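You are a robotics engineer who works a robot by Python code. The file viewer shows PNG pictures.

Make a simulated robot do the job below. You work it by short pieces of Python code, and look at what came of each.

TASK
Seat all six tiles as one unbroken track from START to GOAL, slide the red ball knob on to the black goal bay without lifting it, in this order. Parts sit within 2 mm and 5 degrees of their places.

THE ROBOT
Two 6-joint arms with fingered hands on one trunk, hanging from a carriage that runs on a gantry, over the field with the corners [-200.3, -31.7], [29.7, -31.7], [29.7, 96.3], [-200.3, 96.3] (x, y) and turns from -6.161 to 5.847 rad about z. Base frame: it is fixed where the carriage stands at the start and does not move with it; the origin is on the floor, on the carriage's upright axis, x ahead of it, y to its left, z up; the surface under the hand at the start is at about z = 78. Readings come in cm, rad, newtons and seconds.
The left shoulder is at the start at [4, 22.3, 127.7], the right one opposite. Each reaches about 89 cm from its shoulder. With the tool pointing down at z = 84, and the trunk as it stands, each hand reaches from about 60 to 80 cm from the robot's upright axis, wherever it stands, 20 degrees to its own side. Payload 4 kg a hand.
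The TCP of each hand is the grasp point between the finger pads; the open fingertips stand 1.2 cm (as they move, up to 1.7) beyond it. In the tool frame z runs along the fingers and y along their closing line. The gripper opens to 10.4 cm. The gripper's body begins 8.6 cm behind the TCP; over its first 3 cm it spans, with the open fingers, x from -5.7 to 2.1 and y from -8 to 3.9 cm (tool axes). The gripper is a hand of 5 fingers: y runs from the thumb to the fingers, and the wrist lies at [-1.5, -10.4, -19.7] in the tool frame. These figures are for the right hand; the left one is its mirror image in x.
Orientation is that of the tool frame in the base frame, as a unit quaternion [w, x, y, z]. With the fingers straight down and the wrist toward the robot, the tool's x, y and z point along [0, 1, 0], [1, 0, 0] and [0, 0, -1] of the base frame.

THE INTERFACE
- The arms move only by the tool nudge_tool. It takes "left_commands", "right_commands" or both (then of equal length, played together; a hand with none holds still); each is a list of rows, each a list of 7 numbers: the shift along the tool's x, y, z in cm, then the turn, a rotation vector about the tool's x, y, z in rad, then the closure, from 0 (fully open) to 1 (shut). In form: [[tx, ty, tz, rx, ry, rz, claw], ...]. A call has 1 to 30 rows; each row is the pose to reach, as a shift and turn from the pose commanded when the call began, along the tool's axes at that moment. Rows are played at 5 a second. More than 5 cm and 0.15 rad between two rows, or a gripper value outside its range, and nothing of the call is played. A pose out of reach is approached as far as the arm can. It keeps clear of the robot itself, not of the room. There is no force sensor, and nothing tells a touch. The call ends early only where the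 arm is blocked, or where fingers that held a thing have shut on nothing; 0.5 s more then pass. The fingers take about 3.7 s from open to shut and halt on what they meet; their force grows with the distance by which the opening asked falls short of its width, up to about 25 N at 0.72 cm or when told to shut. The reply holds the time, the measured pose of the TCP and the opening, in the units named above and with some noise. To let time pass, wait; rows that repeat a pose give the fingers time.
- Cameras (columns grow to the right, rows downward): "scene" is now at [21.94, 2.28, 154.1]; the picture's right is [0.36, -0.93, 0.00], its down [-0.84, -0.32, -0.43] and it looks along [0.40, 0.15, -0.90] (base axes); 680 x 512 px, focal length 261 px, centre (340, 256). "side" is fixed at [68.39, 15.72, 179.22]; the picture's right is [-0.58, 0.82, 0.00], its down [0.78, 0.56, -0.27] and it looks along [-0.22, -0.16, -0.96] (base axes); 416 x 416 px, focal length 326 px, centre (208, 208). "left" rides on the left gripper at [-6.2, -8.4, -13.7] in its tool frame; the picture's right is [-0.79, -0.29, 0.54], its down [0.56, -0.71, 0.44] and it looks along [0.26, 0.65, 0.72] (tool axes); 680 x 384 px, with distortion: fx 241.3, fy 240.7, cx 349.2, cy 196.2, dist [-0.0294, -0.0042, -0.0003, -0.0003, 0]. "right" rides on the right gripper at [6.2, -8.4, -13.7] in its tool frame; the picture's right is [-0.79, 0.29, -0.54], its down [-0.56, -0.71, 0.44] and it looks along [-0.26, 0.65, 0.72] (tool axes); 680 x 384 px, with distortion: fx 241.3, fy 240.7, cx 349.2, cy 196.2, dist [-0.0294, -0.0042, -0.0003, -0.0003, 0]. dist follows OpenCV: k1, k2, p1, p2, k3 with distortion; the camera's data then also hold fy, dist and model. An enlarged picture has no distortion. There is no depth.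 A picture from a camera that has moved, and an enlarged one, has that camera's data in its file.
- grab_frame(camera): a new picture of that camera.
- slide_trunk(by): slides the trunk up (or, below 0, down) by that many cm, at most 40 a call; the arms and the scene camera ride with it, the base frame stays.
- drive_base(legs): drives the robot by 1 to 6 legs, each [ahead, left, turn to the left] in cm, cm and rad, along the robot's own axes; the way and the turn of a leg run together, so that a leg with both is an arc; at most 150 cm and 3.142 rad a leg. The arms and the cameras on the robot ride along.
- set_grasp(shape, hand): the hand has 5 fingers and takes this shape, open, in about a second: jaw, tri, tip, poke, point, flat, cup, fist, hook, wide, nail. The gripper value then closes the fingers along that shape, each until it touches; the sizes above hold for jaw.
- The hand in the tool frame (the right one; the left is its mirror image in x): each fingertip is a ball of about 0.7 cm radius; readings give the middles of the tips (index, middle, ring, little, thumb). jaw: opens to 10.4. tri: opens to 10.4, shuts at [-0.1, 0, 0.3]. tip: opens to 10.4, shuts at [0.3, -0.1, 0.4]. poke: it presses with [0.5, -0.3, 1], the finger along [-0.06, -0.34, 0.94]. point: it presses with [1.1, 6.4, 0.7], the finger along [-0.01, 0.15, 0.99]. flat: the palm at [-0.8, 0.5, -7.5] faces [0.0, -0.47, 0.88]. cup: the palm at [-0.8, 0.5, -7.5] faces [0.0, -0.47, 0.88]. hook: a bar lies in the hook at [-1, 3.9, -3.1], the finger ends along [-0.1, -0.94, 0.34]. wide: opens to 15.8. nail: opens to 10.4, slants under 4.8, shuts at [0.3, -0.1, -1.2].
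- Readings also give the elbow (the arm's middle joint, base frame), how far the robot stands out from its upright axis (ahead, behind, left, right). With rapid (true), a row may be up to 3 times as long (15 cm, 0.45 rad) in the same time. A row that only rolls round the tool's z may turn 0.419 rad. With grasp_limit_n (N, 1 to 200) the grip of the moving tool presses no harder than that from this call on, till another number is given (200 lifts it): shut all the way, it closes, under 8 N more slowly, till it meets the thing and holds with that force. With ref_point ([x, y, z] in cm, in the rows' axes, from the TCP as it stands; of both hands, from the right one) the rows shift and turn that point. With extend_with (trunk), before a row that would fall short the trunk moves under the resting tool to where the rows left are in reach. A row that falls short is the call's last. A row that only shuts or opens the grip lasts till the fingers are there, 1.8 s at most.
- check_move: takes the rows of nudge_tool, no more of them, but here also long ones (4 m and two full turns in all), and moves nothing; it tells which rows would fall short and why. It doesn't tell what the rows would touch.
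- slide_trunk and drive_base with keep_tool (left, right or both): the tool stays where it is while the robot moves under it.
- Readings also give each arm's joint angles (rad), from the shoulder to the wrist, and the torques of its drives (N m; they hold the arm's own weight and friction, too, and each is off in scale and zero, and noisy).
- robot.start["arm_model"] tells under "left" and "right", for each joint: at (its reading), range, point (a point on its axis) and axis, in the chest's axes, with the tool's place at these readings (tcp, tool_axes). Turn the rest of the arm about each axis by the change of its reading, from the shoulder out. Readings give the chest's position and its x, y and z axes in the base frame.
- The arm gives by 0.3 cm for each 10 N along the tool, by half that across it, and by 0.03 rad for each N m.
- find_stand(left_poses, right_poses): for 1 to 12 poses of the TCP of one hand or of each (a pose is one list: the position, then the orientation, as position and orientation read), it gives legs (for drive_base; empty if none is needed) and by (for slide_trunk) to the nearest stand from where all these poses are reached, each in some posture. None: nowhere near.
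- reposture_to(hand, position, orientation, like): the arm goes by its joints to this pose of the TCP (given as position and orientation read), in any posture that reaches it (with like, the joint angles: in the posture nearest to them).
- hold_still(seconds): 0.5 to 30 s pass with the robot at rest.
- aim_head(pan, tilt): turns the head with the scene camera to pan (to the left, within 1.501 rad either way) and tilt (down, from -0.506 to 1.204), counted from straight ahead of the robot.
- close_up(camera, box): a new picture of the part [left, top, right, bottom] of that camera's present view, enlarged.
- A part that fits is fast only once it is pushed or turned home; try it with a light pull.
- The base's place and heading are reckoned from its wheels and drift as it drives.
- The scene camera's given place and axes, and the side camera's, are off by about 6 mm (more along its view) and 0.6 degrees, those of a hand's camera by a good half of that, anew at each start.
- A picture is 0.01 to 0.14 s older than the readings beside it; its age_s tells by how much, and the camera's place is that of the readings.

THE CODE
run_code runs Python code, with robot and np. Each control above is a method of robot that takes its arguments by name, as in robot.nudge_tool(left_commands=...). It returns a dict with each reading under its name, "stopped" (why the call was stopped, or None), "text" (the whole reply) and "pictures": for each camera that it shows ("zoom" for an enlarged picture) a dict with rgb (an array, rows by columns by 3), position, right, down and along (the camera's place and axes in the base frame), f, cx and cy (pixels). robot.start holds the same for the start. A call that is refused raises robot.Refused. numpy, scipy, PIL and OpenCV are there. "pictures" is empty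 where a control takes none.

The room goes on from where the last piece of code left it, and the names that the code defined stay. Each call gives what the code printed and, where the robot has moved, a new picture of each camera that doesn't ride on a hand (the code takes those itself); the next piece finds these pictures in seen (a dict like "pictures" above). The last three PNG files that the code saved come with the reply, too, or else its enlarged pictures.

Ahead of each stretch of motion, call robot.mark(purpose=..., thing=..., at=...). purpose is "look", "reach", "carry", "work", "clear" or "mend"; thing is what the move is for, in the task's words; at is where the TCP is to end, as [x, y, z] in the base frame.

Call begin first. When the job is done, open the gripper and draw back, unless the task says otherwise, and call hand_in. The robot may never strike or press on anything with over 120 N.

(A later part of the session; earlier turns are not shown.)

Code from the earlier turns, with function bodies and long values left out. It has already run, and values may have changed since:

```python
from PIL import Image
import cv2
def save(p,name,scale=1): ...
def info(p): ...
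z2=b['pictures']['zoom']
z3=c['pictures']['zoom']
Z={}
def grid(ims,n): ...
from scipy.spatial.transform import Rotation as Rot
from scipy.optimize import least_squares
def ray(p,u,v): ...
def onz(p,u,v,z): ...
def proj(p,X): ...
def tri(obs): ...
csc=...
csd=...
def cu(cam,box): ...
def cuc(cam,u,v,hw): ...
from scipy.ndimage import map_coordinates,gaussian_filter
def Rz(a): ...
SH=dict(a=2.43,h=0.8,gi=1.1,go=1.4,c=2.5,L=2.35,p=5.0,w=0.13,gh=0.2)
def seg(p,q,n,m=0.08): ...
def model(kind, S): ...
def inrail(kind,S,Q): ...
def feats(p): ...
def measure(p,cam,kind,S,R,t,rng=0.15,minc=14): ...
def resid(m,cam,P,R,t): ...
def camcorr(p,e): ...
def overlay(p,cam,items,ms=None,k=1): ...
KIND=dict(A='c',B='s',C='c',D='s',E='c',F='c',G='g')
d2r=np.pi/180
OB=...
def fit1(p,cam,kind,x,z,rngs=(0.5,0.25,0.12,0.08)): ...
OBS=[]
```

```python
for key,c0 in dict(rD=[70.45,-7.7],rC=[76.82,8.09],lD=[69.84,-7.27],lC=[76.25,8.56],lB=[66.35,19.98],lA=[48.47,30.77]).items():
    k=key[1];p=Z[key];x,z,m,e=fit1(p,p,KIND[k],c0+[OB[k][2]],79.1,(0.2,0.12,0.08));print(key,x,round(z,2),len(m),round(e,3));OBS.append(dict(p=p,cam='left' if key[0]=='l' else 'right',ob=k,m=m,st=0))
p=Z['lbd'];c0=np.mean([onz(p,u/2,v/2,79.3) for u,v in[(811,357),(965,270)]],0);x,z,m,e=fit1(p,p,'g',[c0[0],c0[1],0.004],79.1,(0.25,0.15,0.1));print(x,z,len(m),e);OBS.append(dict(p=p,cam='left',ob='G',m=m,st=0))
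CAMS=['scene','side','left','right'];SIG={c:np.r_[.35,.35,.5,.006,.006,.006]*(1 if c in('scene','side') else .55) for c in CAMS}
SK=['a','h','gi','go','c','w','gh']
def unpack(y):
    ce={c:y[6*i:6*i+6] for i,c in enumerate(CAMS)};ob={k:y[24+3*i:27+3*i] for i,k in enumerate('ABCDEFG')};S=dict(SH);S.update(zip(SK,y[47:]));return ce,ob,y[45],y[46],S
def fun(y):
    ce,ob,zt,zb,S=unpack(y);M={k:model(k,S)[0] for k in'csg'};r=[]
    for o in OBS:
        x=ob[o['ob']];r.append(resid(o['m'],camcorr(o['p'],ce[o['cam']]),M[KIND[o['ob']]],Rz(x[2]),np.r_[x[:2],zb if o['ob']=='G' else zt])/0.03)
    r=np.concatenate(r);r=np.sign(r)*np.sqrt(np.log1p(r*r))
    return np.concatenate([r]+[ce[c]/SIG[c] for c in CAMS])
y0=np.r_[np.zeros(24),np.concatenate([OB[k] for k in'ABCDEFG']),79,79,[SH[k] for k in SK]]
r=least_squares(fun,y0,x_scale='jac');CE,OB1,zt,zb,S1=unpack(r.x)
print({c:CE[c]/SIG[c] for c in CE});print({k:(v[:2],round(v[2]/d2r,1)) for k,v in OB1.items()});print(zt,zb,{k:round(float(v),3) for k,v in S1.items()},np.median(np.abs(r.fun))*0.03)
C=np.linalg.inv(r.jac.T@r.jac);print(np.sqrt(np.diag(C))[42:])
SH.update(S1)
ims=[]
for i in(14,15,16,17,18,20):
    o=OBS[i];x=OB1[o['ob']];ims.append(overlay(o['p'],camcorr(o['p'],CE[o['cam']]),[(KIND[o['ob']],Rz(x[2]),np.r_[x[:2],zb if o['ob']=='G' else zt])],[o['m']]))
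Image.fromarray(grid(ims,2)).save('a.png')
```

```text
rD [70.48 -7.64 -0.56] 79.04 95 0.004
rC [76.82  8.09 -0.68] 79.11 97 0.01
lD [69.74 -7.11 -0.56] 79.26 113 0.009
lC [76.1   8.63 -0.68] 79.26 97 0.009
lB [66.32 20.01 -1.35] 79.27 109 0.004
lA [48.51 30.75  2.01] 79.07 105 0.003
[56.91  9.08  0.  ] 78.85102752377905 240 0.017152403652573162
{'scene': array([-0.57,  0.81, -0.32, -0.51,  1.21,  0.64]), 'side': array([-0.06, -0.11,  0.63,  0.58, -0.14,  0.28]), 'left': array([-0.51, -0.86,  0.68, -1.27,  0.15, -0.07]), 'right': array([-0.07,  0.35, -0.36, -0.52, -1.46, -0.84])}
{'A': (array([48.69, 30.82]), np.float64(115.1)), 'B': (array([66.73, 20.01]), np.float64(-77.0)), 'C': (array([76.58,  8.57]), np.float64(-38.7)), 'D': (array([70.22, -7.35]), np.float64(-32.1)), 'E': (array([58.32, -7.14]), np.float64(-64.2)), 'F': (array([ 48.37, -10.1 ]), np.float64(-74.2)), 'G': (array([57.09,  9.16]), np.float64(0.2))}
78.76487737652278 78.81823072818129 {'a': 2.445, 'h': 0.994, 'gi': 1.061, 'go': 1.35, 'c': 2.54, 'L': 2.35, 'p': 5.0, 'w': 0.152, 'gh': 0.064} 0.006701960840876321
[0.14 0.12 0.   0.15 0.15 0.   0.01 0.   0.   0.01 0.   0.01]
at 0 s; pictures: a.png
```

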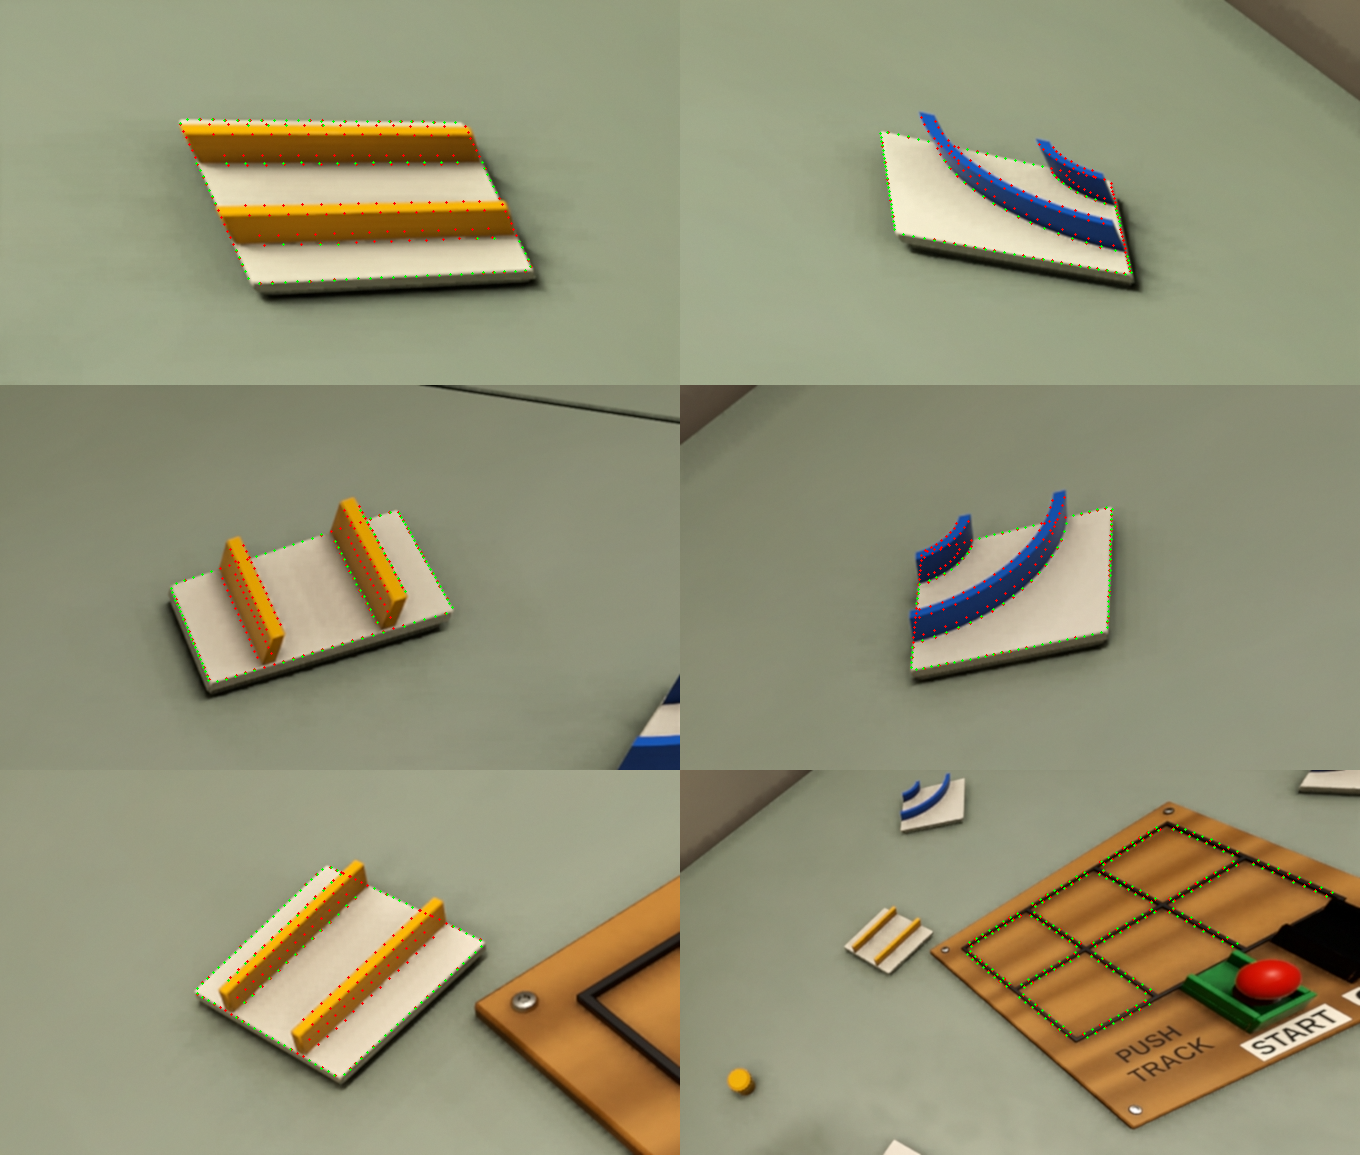

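```python
for cn,u,v,hw in(('scene',357,255,42),('side',213,257,36),('left',580,150,55),('left',600,175,55)):
    OBS.append(dict(p=cuc(cn,u,v,hw),cam=cn,ob='G',m=None,st=0))
for it in range(2):
    for o in OBS:
        x=OB1[o['ob']];o['m']=measure(o['p'],camcorr(o['p'],CE[o['cam']]),KIND[o['ob']],SH,Rz(x[2]),np.r_[x[:2],zb if o['ob']=='G' else zt],0.12)
    r=least_squares(fun,r.x,x_scale='jac');CE,OB1,zt,zb,S1=unpack(r.x);SH.update(S1)
    print(zt,zb,{k:round(float(v),3) for k,v in S1.items()},np.median(np.abs(r.fun))*0.03)
print({k:(v[:2],round(v[2]/d2r,1)) for k,v in OB1.items()})
AM=robot.start['arm_model']
def rv(a,th):
    K=np.array([[0,-a[2],a[1]],[a[2],0,-a[0]],[-a[1],a[0],0]]);return np.eye(3)+np.sin(th)*K+(1-np.cos(th))*K@K
AMn={h:dict(at=np.array(m['at']),rg=np.array(m['range']),pt=np.array(m['point']),ax=np.array([np.array(a)/max(np.linalg.norm(a),1e-9) for a in m['axis']]),tcp=np.array(m['tcp']),R=np.array(m['tool_axes']).T) for h,m in AM.items()}
JI=[0,1,3,4,5,6]
def fk(h,q):
    m=AMn[h];R=np.eye(3);t=np.zeros(3);ps=[];as_=[]
    for i in JI:
        ps.append(R@m['pt'][i]+t);as_.append(R@m['ax'][i]);Ri=rv(m['ax'][i],q[i]-m['at'][i]);t=R@(m['pt'][i]-Ri@m['pt'][i])+t;R=R@Ri
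    p=R@m['tcp']+t;ps=np.array(ps);as_=np.array(as_)
    return p,R@m['R'],np.vstack([np.cross(as_,p-ps).T/30,as_.T]),ps
def ik(h,p,R,q0,n=40):
    q=np.array(q0,float);rg=AMn[h]['rg']
    for _ in range(n):
        pp,RR,J,ps=fk(h,q);e=np.r_[(p-pp)/30,Rot.from_matrix(R@RR.T).as_rotvec()]
        if np.linalg.norm(e)<1e-3: break
        dq=J.T@np.linalg.solve(J@J.T+1e-3*np.eye(6),e);dq*=min(1,0.4/np.abs(dq).max());q[JI]+=dq;q=np.clip(q,rg[:,0],rg[:,1])
    mg=np.minimum(q-rg[:,0],rg[:,1]-q)[JI].min()
    return q,(mg if np.linalg.norm(e)<3e-3 else -np.linalg.norm(e)),np.linalg.svd(J)[1][-1]
R0=np.array([[0,1,0],[1,0,0],[0,0,-1.]])
def Rt(psi): return Rz(psi*d2r)@R0
import time;t0=time.time()
def yawrange(h,p):
    q,mg,_=ik(h,np.array(p,float),Rt(30 if h=='right' else -30),AMn[h]['at']);c=30 if h=='right' else -30
    if mg<0.03: return None
    out=[]
    for s in(-1,1):
        qq=q;a=c
        while abs(a-c)<200:
            qq,mg,sv=ik(h,np.array(p,float),Rt(a+s*10),qq,15)
            if mg<0.03: break
            a+=s*10
        out.append(a)
    return out
for z in(-35,-47):
  print('z',z)
  for x in(35,45,55,65,75):
    print(x,[(y,yawrange('right',[x,y,z])) for y in(-40,-25,-10,5,20)])
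print(time.time()-t0)
```

```text
78.76598337327103 78.79126201101742 {'a': 2.444, 'h': 0.999, 'gi': 1.055, 'go': 1.345, 'c': 2.538, 'L': 2.35, 'p': 5.0, 'w': 0.148, 'gh': 0.092} 0.006989299494162864
78.76202634714186 78.78911738627818 {'a': 2.445, 'h': 0.999, 'gi': 1.055, 'go': 1.346, 'c': 2.538, 'L': 2.35, 'p': 5.0, 'w': 0.148, 'gh': 0.092} 0.0069886980287804
{'A': (array([48.69, 30.81]), np.float64(115.1)), 'B': (array([66.73, 20.01]), np.float64(-77.0)), 'C': (array([76.58,  8.57]), np.float64(-38.7)), 'D': (array([70.22, -7.35]), np.float64(-32.1)), 'E': (array([58.33, -7.14]), np.float64(-64.2)), 'F': (array([ 48.37, -10.1 ]), np.float64(-74.2)), 'G': (array([57.1 ,  9.16]), np.float64(0.1))}
z -35
35 [(-40, None), (-25, None), (-10, None), (5, None), (20, None)]
45 [(-40, [-80, 90]), (-25, [-30, 80]), (-10, None), (5, None), (20, None)]
55 [(-40, [-100, 80]), (-25, [-100, 80]), (-10, None), (5, None), (20, None)]
65 [(-40, [-110, 60]), (-25, [-110, 90]), (-10, [10, 100]), (5, None), (20, None)]
75 [(-40, None), (-25, [-50, 30]), (-10, [-30, 40]), (5, None), (20, None)]
z -47
35 [(-40, [-110, 110]), (-25, [-30, 100]), (-10, None), (5, None), (20, None)]
45 [(-40, [-120, 100]), (-25, [-110, 100]), (-10, None), (5, None), (20, None)]
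55 [(-40, [-140, 90]), (-25, [-150, 130]), (-10, [20, 140]), (5, None), (20, None)]
65 [(-40, [-80, 40]), (-25, [-80, 70]), (-10, [-10, 70]), (5, None), (20, None)]
75 [(-40, None), (-25, None), (-10, None), (5, None), (20, None)]
1.0754635334014893
at 0 s; pictures: 030_zoom.png, 031_zoom.png, 032_zoom.png
```

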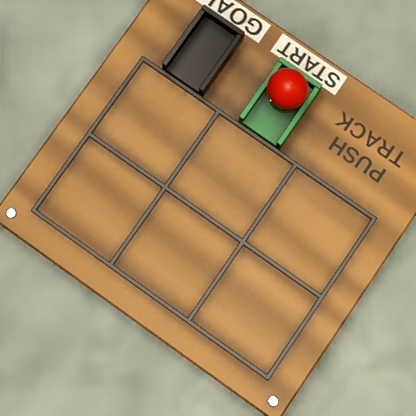

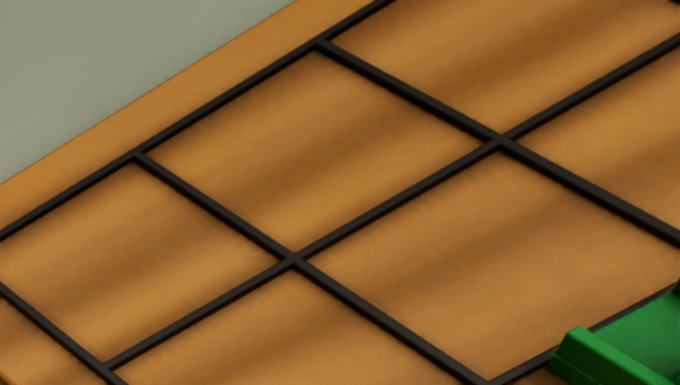

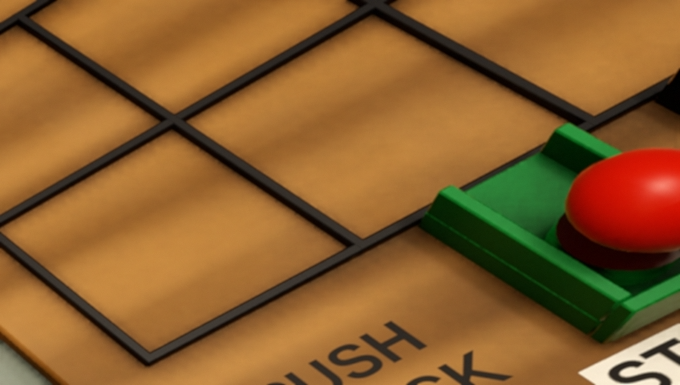

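```python
import itertools
CELL=dict(nm=(-.5,0,135),nl=(-.5,1,-45),fl=(.5,1,-135),fr=(.5,-1,135),fm=(.5,0,0),nr=(-.5,-1,90))  # angle = pinch line direction (curves: toward arc corner)
def cellxy(c,G=None):
    G=OB1['G'] if G is None else G; return G[:2]+(Rz(G[2])@np.array([CELL[c][0]*5,CELL[c][1]*5,0]))[:2]
ang={k:(OB1[k][2]/d2r+(45 if KIND[k]=='c' else 90)) for k in'ABCDEF'}
YS=np.arange(-165,166,15);XS=np.arange(25,86,5);YY=np.arange(-70,6,5)
from scipy.interpolate import RegularGridInterpolator as RGI
def qual(q,mg,sv): return min(mg,abs(q[5])-0.15,q[3]-0.3) if mg>=0 else mg-0.05
TAB={}
t0=time.time()
for z in(-38,-43,-48,-53):
    T=np.full((len(XS),len(YY),len(YS)),-0.5)
    for i,x in enumerate(XS):
        for j,y in enumerate(YY):
            p=np.array([x,y,z],float);q0,mg,sv=ik('right',p,Rt(15),AMn['right']['at'],20);k0=12
            for s in(1,-1):
                q=q0;k=k0
                while 0<=k<len(YS):
                    q,mg,sv=ik('right',p,Rt(YS[k]),q,8);T[i,j,k]=qual(q,mg,sv);k+=s
                    if mg<-0.3: break
    TAB[z]=RGI((XS,YY,YS),T,bounds_error=False,fill_value=-0.5)
print(time.time()-t0)
wrap=lambda a:(a+180)%360-180
def evalstand(h,bx,by,hd,z,tiles='ABCDEF',verbose=False):
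    s=1 if h=='right' else -1;Rb=Rz(hd*d2r)[:2,:2];opts={};Q=[];keys=[]
    for k in tiles:
        for c in(['nm','nl','fl','fr'] if KIND[k]=='c' else['fm','nr']):
            d=wrap(CELL[c][2]-ang[k])
            if KIND[k]=='s': d=(d+90)%180-90
            for fl in(0,180):
                a0=wrap(ang[k]+fl-hd);t=np.linspace(0,1,4)[:,None]
                P=((OB1[k][:2]*(1-t)+cellxy(c)*t)-[bx,by])@Rb
                Q.append(np.c_[P[:,0],s*P[:,1],s*(a0+d*t)]);keys.append((k,c,round(a0+hd),round(d)))
    V=TAB[z](np.array(Q)).min(1)
    for v,key in zip(V,keys):
        if key[:2] not in opts or v>opts[key[:2]][0]: opts[key[:2]]=(round(v,2),)+key
    best=[]
    for kd,cs in(('c',['nm','nl','fl','fr']),('s',['fm','nr'])):
        ts=[k for k in tiles if KIND[k]==kd]
        best+=max(([opts[k,c] for k,c in zip(ts,pm)] for pm in itertools.permutations(cs,len(ts))),key=lambda L:min(l[0] for l in L)-1e-4*sum(abs(l[4]) for l in L))
    return min(b[0] for b in best),best
for h in('right','left'):
    res=[]
    for z in TAB:
        for hd in((0,15,30,45,60) if h=='right' else(-45,-30,-15,0,15)):
            for bx in range(-6,25,3):
                for by in range(-30,50,4):
                    v,b=evalstand(h,bx,by,hd,z);res.append((v,z,hd,bx,by,b))
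    res.sort(key=lambda r:-r[0])
    for r_ in res[:8]: print(h,r_[:5],[(float(b[0]),)+b[1:] for b in r_[5]])
print(time.time()-t0)
```

```text
21.475699424743652
right (np.float64(0.17), -48, 60, -6, -10) [(0.17, 'A', 'nm', -20, -25), (0.18, 'C', 'fr', 6, 129), (0.28, 'E', 'nl', -19, -26), (0.19, 'F', 'fl', 151, -106), (0.31, 'B', 'fm', 13, -13), (0.47, 'D', 'nr', 58, 32)]
right (np.float64(0.16), -48, 60, -3, -10) [(0.16, 'A', 'nm', -20, -25), (0.46, 'C', 'fr', 6, 129), (0.23, 'E', 'nl', -19, -26), (0.42, 'F', 'fl', 151, -106), (0.58, 'B', 'fm', 13, -13), (0.36, 'D', 'nr', 58, 32)]
right (np.float64(0.12), -43, 60, -3, -14) [(0.12, 'A', 'nm', -20, -25), (0.18, 'C', 'fr', 6, 129), (0.19, 'E', 'nl', 161, -26), (0.31, 'F', 'fl', 151, -106), (0.5, 'B', 'fm', 13, -13), (0.34, 'D', 'nr', 58, 32)]
right (np.float64(0.12), -53, 45, -6, 6) [(0.12, 'A', 'fl', -20, 65), (0.23, 'C', 'nm', 6, 129), (0.3, 'E', 'fr', -19, 154), (0.39, 'F', 'nl', -29, -16), (0.53, 'B', 'fm', 13, -13), (0.58, 'D', 'nr', 58, 32)]
right (np.float64(0.11), -48, 45, 3, -2) [(0.11, 'A', 'nm', 160, -25), (0.26, 'C', 'fr', 6, 129), (0.11, 'E', 'nl', -19, -26), (0.11, 'F', 'fl', 151, -106), (0.34, 'B', 'fm', 13, -13), (0.54, 'D', 'nr', 58, 32)]
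right (np.float64(0.11), -53, 30, 0, 14) [(0.11, 'A', 'fr', 160, -25), (0.15, 'C', 'nm', 6, 129), (0.17, 'E', 'nl', -19, -26), (0.16, 'F', 'fl', 151, -106), (0.36, 'B', 'fm', 13, -13), (0.71, 'D', 'nr', 58, 32)]
right (np.float64(0.1), -53, 60, -3, -10) [(0.1, 'A', 'nm', -20, -25), (0.41, 'C', 'fr', 6, 129), (0.37, 'E', 'nl', -19, -26), (0.67, 'F', 'fl', 151, -106), (0.51, 'B', 'fm', 13, -13), (0.44, 'D', 'nr', 58, 32)]
right (np.float64(0.09), -48, 45, -6, 6) [(0.09, 'A', 'nm', -20, -25), (0.21, 'C', 'fr', 6, 129), (0.35, 'E', 'nl', -19, -26), (0.09, 'F', 'fl', 151, -106), (0.58, 'B', 'fm', 13, -13), (0.71, 'D', 'nr', 58, 32)]
left (np.float64(0.11), -53, 0, 9, -30) [(0.58, 'A', 'fl', -20, 65), (0.11, 'C', 'nm', 6, 129), (0.14, 'E', 'fr', -19, 154), (0.33, 'F', 'nl', -29, -16), (0.67, 'B', 'fm', 13, -13), (0.17, 'D', 'nr', 58, 32)]
left (np.float64(0.08), -53, 0, 9, -26) [(0.55, 'A', 'fl', -20, 65), (0.08, 'C', 'nm', 6, 129), (0.12, 'E', 'fr', -19, 154), (0.17, 'F', 'nl', -29, -16), (0.63, 'B', 'fm', 13, -13), (0.1, 'D', 'nr', 58, 32)]
left (np.float64(0.06), -53, 0, 12, -30) [(0.5, 'A', 'fl', -20, 65), (0.06, 'C', 'nm', 6, 129), (0.12, 'E', 'fr', -19, 154), (0.32, 'F', 'nl', -29, -16), (0.72, 'B', 'fm', 13, -13), (0.17, 'D', 'nr', 58, 32)]
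left (np.float64(0.04), -53, 0, 12, -26) [(0.5, 'A', 'fl', -20, 65), (0.04, 'C', 'nm', 6, 129), (0.1, 'E', 'fr', -19, 154), (0.15, 'F', 'nl', -29, -16), (0.65, 'B', 'fm', 13, -13), (0.1, 'D', 'nr', 58, 32)]
left (np.float64(0.02), -53, -15, 3, -18) [(0.15, 'A', 'nm', -20, -25), (0.11, 'C', 'fr', 6, 129), (0.36, 'E', 'nl', -19, -26), (0.02, 'F', 'fl', -29, -106), (0.72, 'B', 'fm', 13, -13), (0.12, 'D', 'nr', 58, 32)]
left (np.float64(0.02), -53, 0, 15, -30) [(0.4, 'A', 'fl', -20, 65), (0.02, 'C', 'nm', 6, 129), (0.06, 'E', 'fr', -19, 154), (0.31, 'F', 'nl', -29, -16), (0.73, 'B', 'fm', 13, -13), (0.15, 'D', 'nr', 58, 32)]
left (np.float64(0.01), -48, 0, 6, -30) [(0.65, 'A', 'fl', -20, 65), (0.01, 'C', 'nm', 6, 129), (0.13, 'E', 'fr', -19, 154), (0.32, 'F', 'nl', -29, -16), (0.58, 'B', 'fm', 13, -13), (0.18, 'D', 'nr', 58, 32)]
left (np.float64(0.0), -53, -15, 3, -26) [(0.27, 'A', 'fl', -20, 65), (0.0, 'C', 'nm', 6, 129), (0.04, 'E', 'fr', -19, 154), (0.48, 'F', 'nl', -29, -16), (0.63, 'B', 'fm', 13, -13), (0.31, 'D', 'nr', 58, 32)]
37.5260214805603
at 0 s; pictures: none, as the robot has not moved
```

```python
res=[]
for z in(-43,-48,-53):
    for hd in range(40,81,5):
        for bx in range(-10,13,2):
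            for by in range(-24,14,2):
                v,b=evalstand('right',bx,by,hd,z);res.append((v,z,hd,bx,by,b))
res.sort(key=lambda r:-r[0])
for r_ in res[:10]: print(r_[:5],[(float(b[0]),)+b[1:] for b in r_[5]])
robot.mark(purpose='reach',thing='tile',at=[58.3,-7.1,80])
last=robot.set_grasp(shape='tip',hand='right');print(last['text'])
p1=cuc('side',35,115,50);p2=cuc('scene',630,275,50);p3=cuc('right',340,250,200)
save(p1,'a.png',2);save(p2,'b.png',1.5);save(p3,'c.png',1.5)
sp=robot.start['pictures']['scene']
print('floor pts',onz(sp,105,170,0),onz(sp,40,235,0),'wall',onz(sp,453,195,78),onz(sp,300,152,78),'pole rays',ray(sp,5,5),ray(sp,112,128))
```

```text
(np.float64(0.23), -48, 55, -8, -2) [(0.23, 'A', 'nm', -20, -25), (0.25, 'C', 'fr', 6, 129), (0.3, 'E', 'nl', -19, -26), (0.29, 'F', 'fl', 151, -106), (0.53, 'B', 'fm', 13, -13), (0.46, 'D', 'nr', 58, 32)]
(np.float64(0.22), -48, 60, -8, -8) [(0.22, 'A', 'nm', -20, -25), (0.32, 'C', 'fr', 6, 129), (0.29, 'E', 'nl', -19, -26), (0.34, 'F', 'fl', 151, -106), (0.3, 'B', 'fm', 13, -13), (0.49, 'D', 'nr', 58, 32)]
(np.float64(0.22), -48, 60, -6, -8) [(0.22, 'A', 'nm', -20, -25), (0.43, 'C', 'fr', 6, 129), (0.26, 'E', 'nl', -19, -26), (0.54, 'F', 'fl', 151, -106), (0.56, 'B', 'fm', 13, -13), (0.39, 'D', 'nr', 58, 32)]
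(np.float64(0.17), -48, 60, -6, -10) [(0.17, 'A', 'nm', -20, -25), (0.18, 'C', 'fr', 6, 129), (0.28, 'E', 'nl', -19, -26), (0.19, 'F', 'fl', 151, -106), (0.31, 'B', 'fm', 13, -13), (0.47, 'D', 'nr', 58, 32)]
(np.float64(0.17), -53, 50, -6, 2) [(0.17, 'A', 'fl', -20, 65), (0.24, 'C', 'nm', 6, 129), (0.37, 'E', 'fr', -19, 154), (0.4, 'F', 'nl', -29, -16), (0.58, 'B', 'fm', 13, -13), (0.59, 'D', 'nr', 58, 32)]
(np.float64(0.17), -53, 55, -4, -4) [(0.17, 'A', 'nm', -20, -25), (0.4, 'C', 'fr', 6, 129), (0.37, 'E', 'nl', -19, -26), (0.32, 'F', 'fl', 151, -106), (0.58, 'B', 'fm', 13, -13), (0.52, 'D', 'nr', 58, 32)]
(np.float64(0.16), -43, 60, 8, -16) [(0.16, 'A', 'nm', 160, -25), (0.43, 'C', 'fr', 6, 129), (0.25, 'E', 'nl', 161, -26), (0.17, 'F', 'fl', 151, -106), (0.28, 'B', 'fm', 13, -13), (0.27, 'D', 'nr', 58, 32)]
(np.float64(0.16), -48, 60, -4, -10) [(0.16, 'A', 'nm', -20, -25), (0.38, 'C', 'fr', 6, 129), (0.25, 'E', 'nl', -19, -26), (0.38, 'F', 'fl', 151, -106), (0.53, 'B', 'fm', 13, -13), (0.4, 'D', 'nr', 58, 32)]
(np.float64(0.15), -48, 55, -4, -4) [(0.15, 'A', 'nm', -20, -25), (0.4, 'C', 'fr', 6, 129), (0.27, 'E', 'nl', -19, -26), (0.51, 'F', 'fl', 151, -106), (0.61, 'B', 'fm', 13, -13), (0.46, 'D', 'nr', 58, 32)]
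(np.float64(0.15), -53, 50, -6, 0) [(0.15, 'A', 'fl', -20, 65), (0.17, 'C', 'nm', 6, 129), (0.33, 'E', 'fr', -19, 154), (0.38, 'F', 'nl', -29, -16), (0.48, 'B', 'fm', 13, -13), (0.59, 'D', 'nr', 58, 32)]
time_s: 0.9
left_position: [49.13, 37.85, 105.37]
left_orientation: [0.001, 0.707, 0.707, -0.001]
left_width: 10.38
left_shape: jaw
left_fingertips: [[-1.11, 5.8, 0.28], [1.08, 5.88, 0.38], [3.18, 5.88, 0.0], [5.57, 5.45, -1.79], [-0.02, -5.89, 0.17]]
left_joint angles: [0.335, 0.656, 0.0, 2.208, 0.635, -1.775, 0.38]
left_joint torques: [13.16, 7.03, 0.04, 4.12, -0.69, 0.63, -0.09]
left_elbow: [15.72, 43.42, 103.05]
right_position: [59.28, -42.5, 103.75]
right_orientation: [0.0, 0.707, 0.707, 0.0]
right_width: 9.91
right_shape: tip
right_fingertips: [[1.15, 5.64, 0.32], [-0.97, -0.26, -4.3], [-2.6, -0.67, -5.02], [-4.2, -1.05, -5.6], [-0.06, -5.9, 0.18]]
right_joint angles: [0.602, 0.489, 0.0, 1.723, 0.49, -1.662, 0.072]
right_joint torques: [24.69, 11.11, 0.17, 7.19, -1.08, 1.05, 0.17]
right_elbow: [23.82, -38.75, 104.16]
trunk travel left (down, up): [-53.0, 27.0]
robot x, y, heading: [0.06, -0.23, 0.001]
stands out: [65.8, 9.4, 51.0, 48.7]
chest position: [0.14, 0.06, 127.63]
chest axes: [[1.0, 0.0, 0.0], [0.0, 1.0, 0.0], [0.0, 0.0, 1.0]]
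head pan, tilt: [0.367, 1.129]
floor pts [ 93.72 224.67   0.  ] [ 31.84 224.31   0.  ] wall [ 93.15 -14.31  78.  ] [92.63 46.44 78.  ] pole rays (array([ 21.94,   2.28, 154.1 ]), array([ 0.4 ,  0.88, -0.26])) (array([ 21.94,   2.28, 154.1 ]), array([ 0.35,  0.8 , -0.49]))
at 1 s; pictures: scene, side, a.png, b.png, c.png
```

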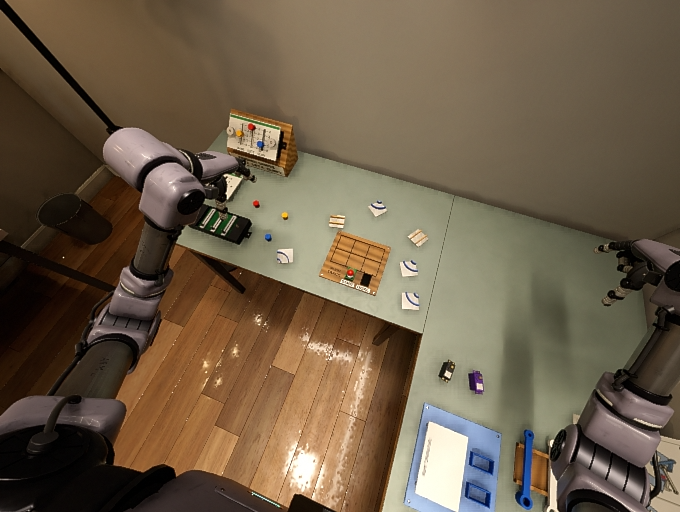

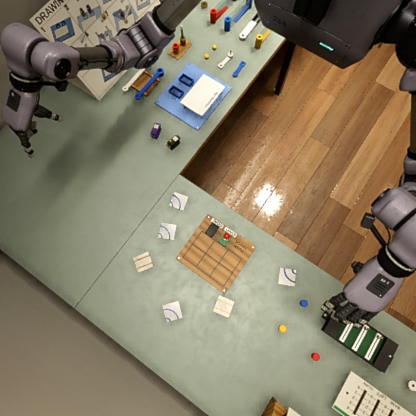

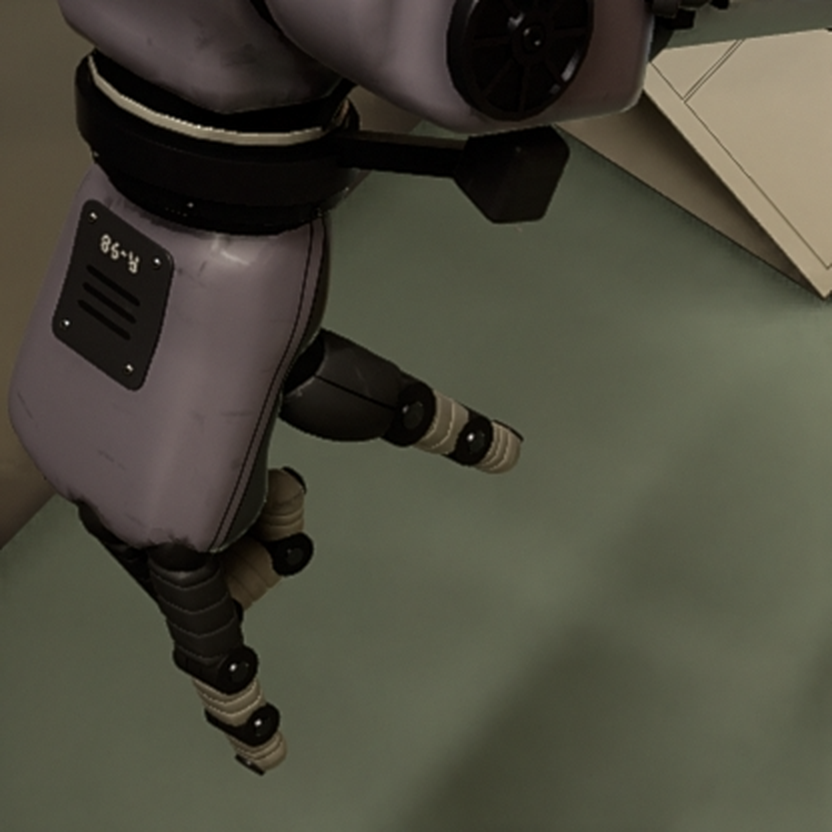

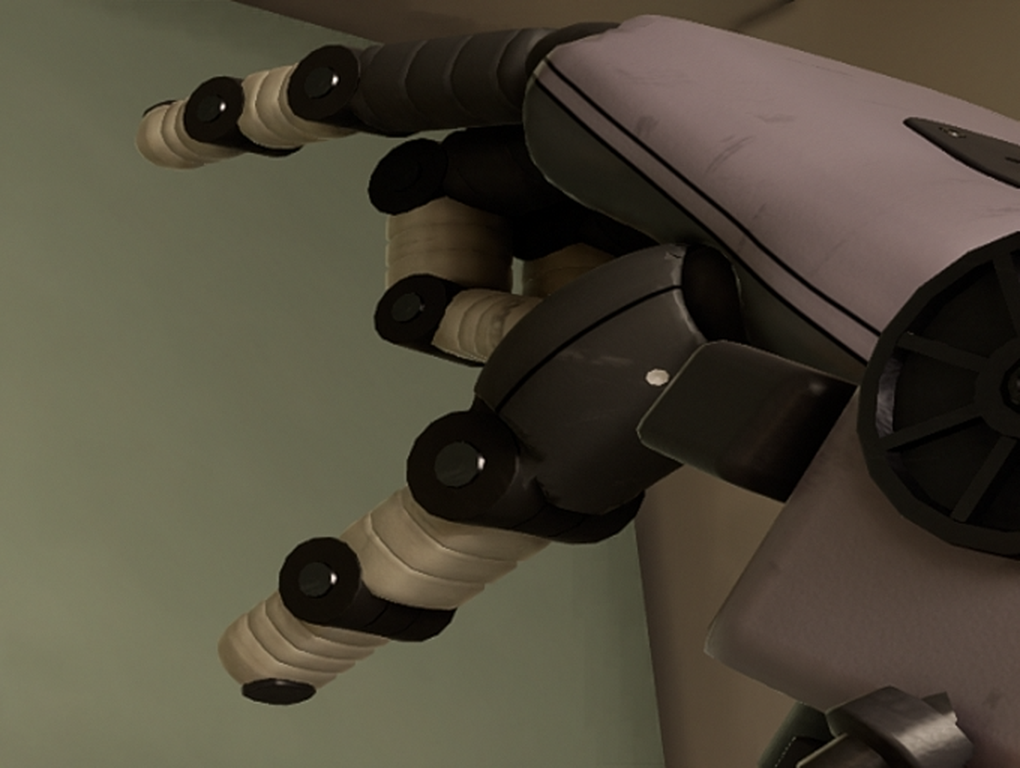

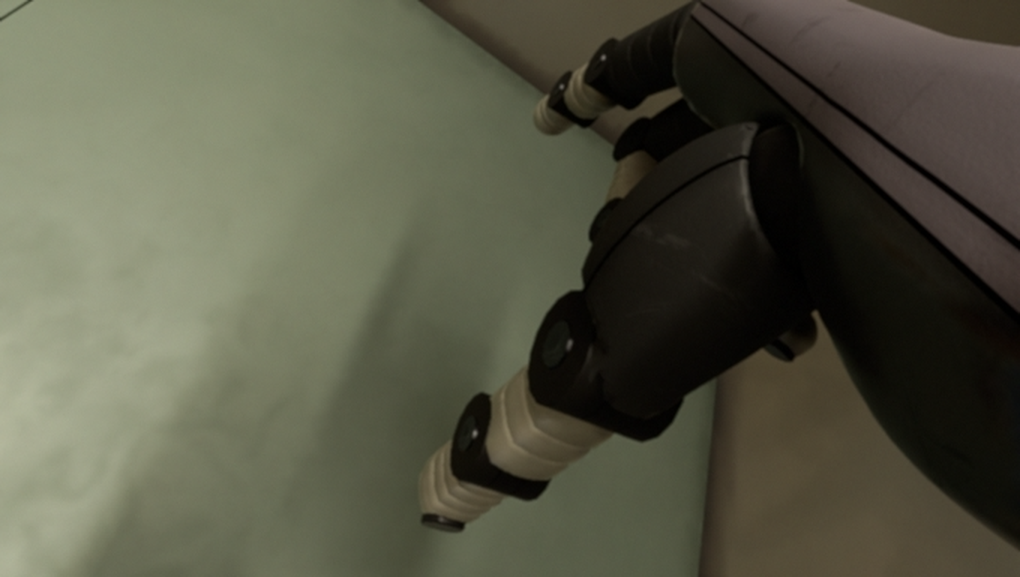

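```python
def q2R(q): return Rot.from_quat([q[1],q[2],q[3],q[0]]).as_matrix()
def rows_from(p0,R0_,poses): return [[*map(float,R0_.T@(np.array(p)-p0)),*map(float,Rot.from_matrix(R0_.T@R).as_rotvec()),float(c)] for p,R,c in poses]
PLAN=[('B','fm',13,0),('A','nm',-20,-45),('E','nl',-19,-45),('C','fr',6,135),('F','fl',151,45),('D','nr',58,90)]
def gpt(xy,a,kind): return np.array(xy[:2])+(np.array([np.cos(a*d2r),np.sin(a*d2r)])*1.05 if kind=='c' else 0)
def chk(bx,by,hd):
    p0=np.array(last['right_position']);Rc=q2R(last['right_orientation']);Rb=Rz(hd*d2r)
    for k,c,a0,a1 in PLAN:
        g0=gpt(OB1[k],ang[k],KIND[k]);g1=gpt(cellxy(c),CELL[c][2],KIND[k]);a0+=6;a1+=6
        W=[(np.r_[g0,86],a0),(np.r_[g0,79.9],a0),(np.r_[g0,85],a0),(np.r_[(g0+g1)/2,86],(a0+a1)/2),(np.r_[g1,85],a1),(np.r_[g1,80.3],a1)]
        ps=[(Rb.T@(p-[bx,by,0]),Rt(a-hd),0.6) for p,a in W]
        o=robot.check_move(right_commands=rows_from(p0,Rc,ps));print(k,o['text'][:400])
chk(-6,-7,60)
pl=robot.grab_frame(camera='left')['pictures']['left']
o1,d1=ray(sp,60,68);o2,d2=ray(pl,349+(650-349)*1.07,196+(341-196)*1.07)
s=np.linalg.solve(np.c_[d1[:2],-d2[:2]],(o2-o1)[:2]);print('pole',o1+d1*s[0],o2+d2*s[1])
```

```text
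B every row is in reach
right fingertips at the last pose, as now bent (base frame): [[51.0, -52.7, 80.0], [45.7, -49.0, 84.6], [44.2, -49.7, 85.3], [42.7, -50.3, 85.9], [43.3, -43.9, 80.1]]
A every row is in reach
right fingertips at the last pose, as now bent (base frame): [[44.7, -49.2, 80.0], [43.6, -42.9, 84.6], [42.0, -42.3, 85.3], [40.5, -41.6, 85.9], [45.4, -37.5, 80.1]]
E right hand would fall short: row 1 (row 1: the arm can't take that pose from this posture; short by 1.0 cm and 0.035 rad; another posture of the arm reaches the last pose; with extend_with the robot looks for a place from which the rows are in reach)
right fingertips at the last pose, as now bent (base frame): [[48.5, -48.7, 80.0], [47.3, -42.4, 84.6], [45.8, -41.8, 85.3], [44.3, -41.1, 85.9], [49
C every row is in reach
right fingertips at the last pose, as now bent (base frame): [[42.5, -44.4, 80.0], [43.6, -50.6, 84.6], [45.1, -51.3, 85.3], [46.7, -51.9, 85.9], [41.8, -56.0, 80.1]]
F right hand would fall short: row 1, 2, 3, 4, 5, 6 (row 1: the arm can't take that pose from this posture; short by 21.3 cm and 0.89 rad; another posture of the arm reaches the last pose; with extend_with the robot looks for a place from which the rows are in reach)
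right fingertips at the last pose, as now bent (base frame): [[55.8, -45.7, 80.0], [49.6, -46.8, 84.6], [48.9, -48.4, 85.3], [48.3, -4
D right hand would fall short: row 1, 2, 4, 6 (row 1: the arm can't take that pose from this posture; short by 14.2 cm and 0.035 rad; another posture of the arm reaches the last pose; with extend_with the robot looks for a place from which the rows are in reach)
right fingertips at the last pose, as now bent (base frame): [[43.9, -42.6, 80.0], [40.2, -47.9, 84.6], [40.9, -49.4, 85.3], [41.5, -50.9, 
pole [270.6  556.12 -83.44] [ 270.6   556.12 2192.15]
at 1 s; pictures: scene, side
```

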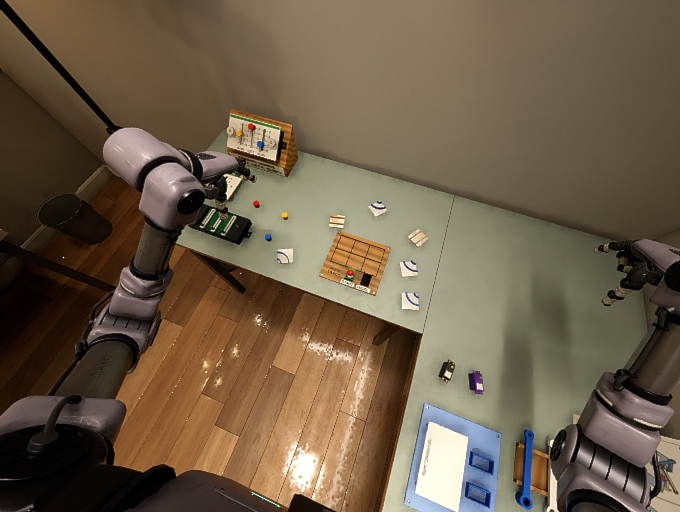

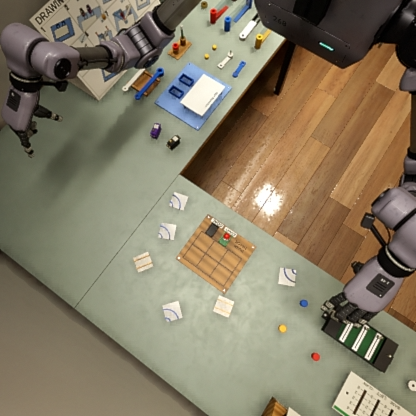

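```python
o2,d2=ray(pl,349+(227-349)*1.02,196+(339-196)*1.02)
s=np.linalg.solve(np.c_[d1[:2],-d2[:2]],(o2-o1)[:2]);print('pole',o1+d1*s[0],o2+d2*s[1])
def allway(sk=-9):
    W=[]
    for k,c,a0,a1 in PLAN:
        g0=gpt(OB1[k],ang[k],KIND[k]);g1=gpt(cellxy(c),CELL[c][2],KIND[k]);a0+=sk;a1+=sk
        W+=[(np.r_[g0,85],a0),(np.r_[g0,79.9],a0),(np.r_[(g0+g1)/2,85.5],(a0+a1)/2),(np.r_[g1,80.3],a1),(np.r_[g1,85],a1)]
    return W
def sim(bx,by,hd,cz,W,verbose=False):
    q=AMn['right']['at'];Rb=Rz(hd*d2r);out=[]
    for p,a in W:
        q,mg,sv=ik('right',Rb.T@(p-[bx,by,cz]),Rt(a-hd),q,20);out.append(qual(q,mg,sv))
        if verbose: print(p,a,q,round(mg,2),round(sv,3))
        elif out[-1]<0.05: break
    return min(out)
W=allway();res=[]
for cz in(124,127.63,131):
  for hd in(45,50,55,60):
    for bx in range(-12,5,2):
        for by in range(-12,14,2):
            res.append((round(sim(bx,by,hd,cz,W),3),bx,by,hd,cz))
res.sort(reverse=True);print(res[:12])
b=[r_ for r_ in res if r_[4]==127.63][0];sim(*b[1:],W,True)
def chk(bx,by,hd):
    p0=np.array(last['right_position']);Rc=q2R(last['right_orientation']);Rb=Rz(hd*d2r)
    for a,b in((0,15),(15,30)):
        ps=[(Rb.T@(p-[bx,by,0]),Rt(a_-hd),0.6) for p,a_ in [W[0]]+W[a:b]]
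        print(robot.check_move(right_commands=rows_from(p0,Rc,ps))['text'][:600])
chk(*b[1:4])
```

```text
pole [ 66.37 101.24 111.66] [ 66.37 101.24  70.23]
[(np.float64(0.15), -8, 6, 50, 131), (np.float64(0.147), -8, 12, 45, 131), (np.float64(0.142), -8, 8, 50, 131), (np.float64(0.122), -6, 4, 50, 131), (np.float64(0.122), -6, -4, 55, 131), (np.float64(0.118), -8, 0, 55, 131), (np.float64(0.115), -4, -6, 55, 131), (np.float64(0.114), -10, 12, 45, 127.63), (np.float64(0.111), -8, 10, 45, 127.63), (np.float64(0.11), -6, 2, 50, 131), (np.float64(0.105), -6, 12, 45, 131), (np.float64(0.103), -8, 0, 50, 127.63)]
[66.73 20.01 85.  ] 4 [ 0.47  0.32  0.    1.27 -0.09 -1.22  0.65] 0.73 0.409
[66.73 20.01 79.9 ] 4 [ 0.46  0.3   0.    1.12 -0.12 -1.07  0.68] 0.7 0.371
[63.16 14.59 85.5 ] -2.5 [ 0.27  0.41  0.    1.53 -0.06 -1.35  0.81] 0.66 0.433
[59.6   9.16 80.3 ] -9 [ 0.07  0.45  0.    1.59 -0.09 -1.29  1.01] 0.72 0.429
[59.6   9.16 85.  ] -9 [ 0.08  0.51  0.    1.72 -0.03 -1.42  1.  ] 0.59 0.382
[47.7  31.17 85.  ] -29 [ 0.4  -0.23  0.    1.37 -0.84 -1.59  1.26] 0.17 0.463
[47.7  31.17 79.9 ] -29 [ 0.37 -0.21  0.    1.25 -0.83 -1.48  1.37] 0.19 0.427
[50.78 20.53 85.5 ] -41.5 [ 0.31 -0.02  0.    1.54 -0.67 -1.76  1.35] 0.25 0.501
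[53.86  9.89 80.3 ] -54 [ 0.19  0.23  0.    1.5  -0.43 -1.76  1.61] 0.25 0.453
[53.86  9.89 85.  ] -54 [ 0.22  0.25  0.    1.62 -0.42 -1.88  1.54] 0.13 0.439
[59.32 -7.49 85.  ] -28 [-0.47  1.12  0.    1.83  0.34 -1.27  1.74] 0.68 0.124
[59.32 -7.49 79.9 ] -28 [-0.32  0.87  0.    1.67  0.17 -1.24  1.55] 0.77 0.269
[57.32  2.96 85.5 ] -41.0 [ 0.05  0.53  0.    1.74 -0.11 -1.73  1.47] 0.27 0.339
[55.33 13.41 80.3 ] -54 [ 0.3   0.17  0.    1.37 -0.49 -1.73  1.61] 0.28 0.444
[55.33 13.41 85.  ] -54 [ 0.32  0.19  0.    1.48 -0.49 -1.85  1.54] 0.16 0.46
[77.63  8.69 85.  ] -3 [ 0.7   0.53  0.    0.75  0.06 -0.96  0.57] 0.72 0.204
[77.63  8.69 79.9 ] -3 [ 0.81  0.48  0.    0.41 -0.01 -0.72  0.57] 0.38 0.085
[68.25  6.8  85.5 ] 61.5 [ 0.31  0.85  0.    1.25  1.15 -1.11 -0.6 ] 0.9 0.248
[58.87  4.91 80.3 ] 126 [ 0.46  0.75  0.    0.96  1.29 -1.71 -1.78] 0.3 0.172
[58.87  4.91 85.  ] 126 [ 0.41  0.83  0.    1.14  1.4  -1.75 -1.64] 0.26 0.206
[ 49.29 -10.61  85.  ] 142 [-0.5   1.47  0.    1.44  2.18 -1.32 -2.08] 0.65 0.088
[ 49.29 -10.61  79.9 ] 142 [-0.26  1.18  0.    1.34  1.85 -1.5  -2.05] 0.51 0.173
[54.07  1.41 85.5 ] 89.0 [-0.5   1.47  0.    1.69  2.05 -0.64 -1.07] 0.65 0.076
[58.84 13.42 80.3 ] 36 [ 0.03  0.57  0.    1.64  0.44 -1.03  0.23] 0.87 0.421
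[58.84 13.42 85.  ] 36 [ 0.03  0.65  0.    1.76  0.48 -1.13  0.3 ] 0.75 0.359
[70.22 -7.35 85.  ] 49 [ 0.08  1.09  0.    1.12  1.47 -0.89 -0.62] 1.08 0.171
[70.22 -7.35 79.9 ] 49 [ 0.22  0.96  0.    0.92  1.4  -0.9  -0.79] 0.88 0.153
[62.41 -1.6  85.5 ] 65.0 [-0.27  1.27  0.    1.5   1.67 -0.72 -0.63] 0.88 0.151
[54.61  4.15 80.3 ] 81 [-0.25  1.06  0.    1.65  1.49 -0.84 -0.77] 0.86 0.235
[54.61  4.15 85.  ] 81 [-0.39  1.3   0.    1.76  1.65 -0.68 -0.69] 0.75 0.131
right hand would fall short: row 7 (row 7: the arm would meet the robot's body; short by 0.4 cm and 0.0 rad; another posture of the arm reaches the last pose; with extend_with the robot looks for a place from which the rows are in reach)
right fingertips at the last pose, as now bent (base frame): [[47.3, -51.0, 84.7], [46.2, -44.7, 89.3], [44.7, -44.1, 90.0], [43.1, -43.4, 90.6], [48.0, -39.3, 84.8]]
every row is in reach
right fingertips at the last pose, as now bent (base frame): [[44.0, -47.0, 84.7], [40.4, -52.2, 89.3], [41.0, -53.7, 90.0], [41.7, -55.2, 90.6], [35.3, -54.7, 84.8]]
at 1 s; pictures: scene, side
```

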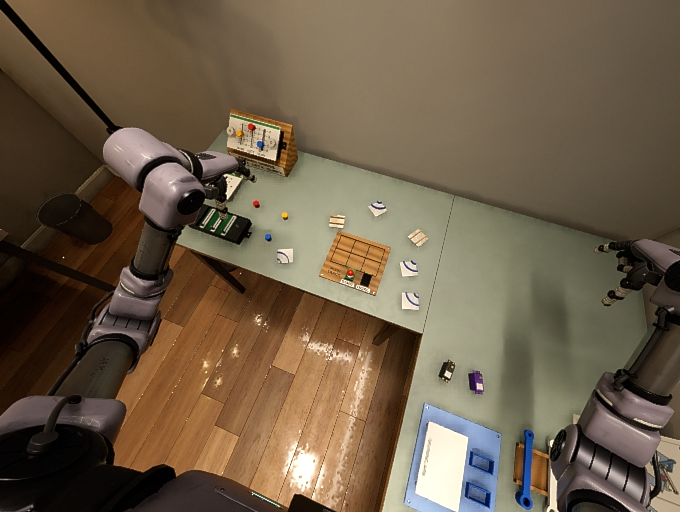

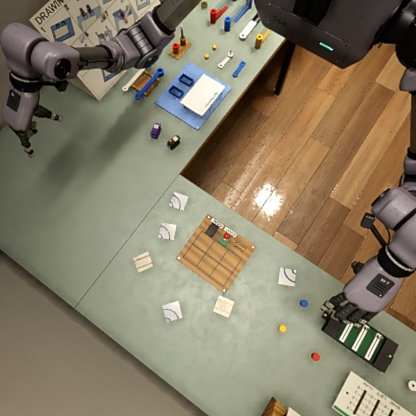

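```python
def sim(bx,by,hd,cz,W,verbose=False):
    q=AMn['right']['at'];Rb=Rz(hd*d2r);out=[]
    for p,a in W:
        q,mg,sv=ik('right',Rb.T@(p-[bx,by,cz]),Rt(a-hd),q,20);out.append(min(qual(q,mg,sv),sv*1.6,q[1]+0.2))
        if verbose: print(p,a,q,round(mg,2),round(sv,3))
        elif out[-1]<0.15: break
    return float(min(out))
PL1=[('E','nl',-19,-45),('C','fr',6,135),('F','fl',151,45),('D','nr',58,90)];PL2=[('B','fm',13,0),('A','nm',-20,-45)]
for PLAN in(PL1,PL2):
    W=allway()
    for hd in(0,10,20,30,40):
        res=[]
        for cz in(127.63,):
            for bx in range(-12,27,3):
                for by in range(0,66,3):
                    res.append((round(sim(bx,by,hd,cz,W),3),bx,by,hd,cz))
        res.sort(reverse=True);print(res[:4])
```

```text
[(0.145, -12, 30, 0, 127.63), (0.144, -12, 21, 0, 127.63), (0.142, 0, 60, 0, 127.63), (0.138, -9, 21, 0, 127.63)]
[(0.149, 15, 30, 10, 127.63), (0.149, 9, 54, 10, 127.63), (0.149, 9, 51, 10, 127.63), (0.148, 6, 60, 10, 127.63)]
[(0.149, 3, 63, 20, 127.63), (0.149, 0, 6, 20, 127.63), (0.149, -9, 27, 20, 127.63), (0.146, 0, 54, 20, 127.63)]
[(0.149, -12, 15, 30, 127.63), (0.148, 18, 12, 30, 127.63), (0.147, 18, 9, 30, 127.63), (0.146, -3, 27, 30, 127.63)]
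[(0.181, -6, 12, 40, 127.63), (0.171, -9, 18, 40, 127.63), (0.159, -6, 9, 40, 127.63), (0.141, -9, 6, 40, 127.63)]
[(0.192, 0, 63, 0, 127.63), (0.191, 3, 63, 0, 127.63), (0.19, 6, 63, 0, 127.63), (0.189, 9, 63, 0, 127.63)]
[(0.439, 0, 63, 10, 127.63), (0.363, 3, 63, 10, 127.63), (0.359, -3, 63, 10, 127.63), (0.329, -3, 60, 10, 127.63)]
[(0.38, -6, 57, 20, 127.63), (0.38, -6, 54, 20, 127.63), (0.373, -9, 54, 20, 127.63), (0.347, -6, 60, 20, 127.63)]
[(0.387, -12, 45, 30, 127.63), (0.339, -12, 48, 30, 127.63), (0.302, -12, 42, 30, 127.63), (0.297, -12, 51, 30, 127.63)]
[(0.24, -12, 33, 40, 127.63), (0.222, -12, 30, 40, 127.63), (0.162, -9, 30, 40, 127.63), (0.156, -12, 27, 40, 127.63)]
at 1 s; pictures: none, as the robot has not moved
```

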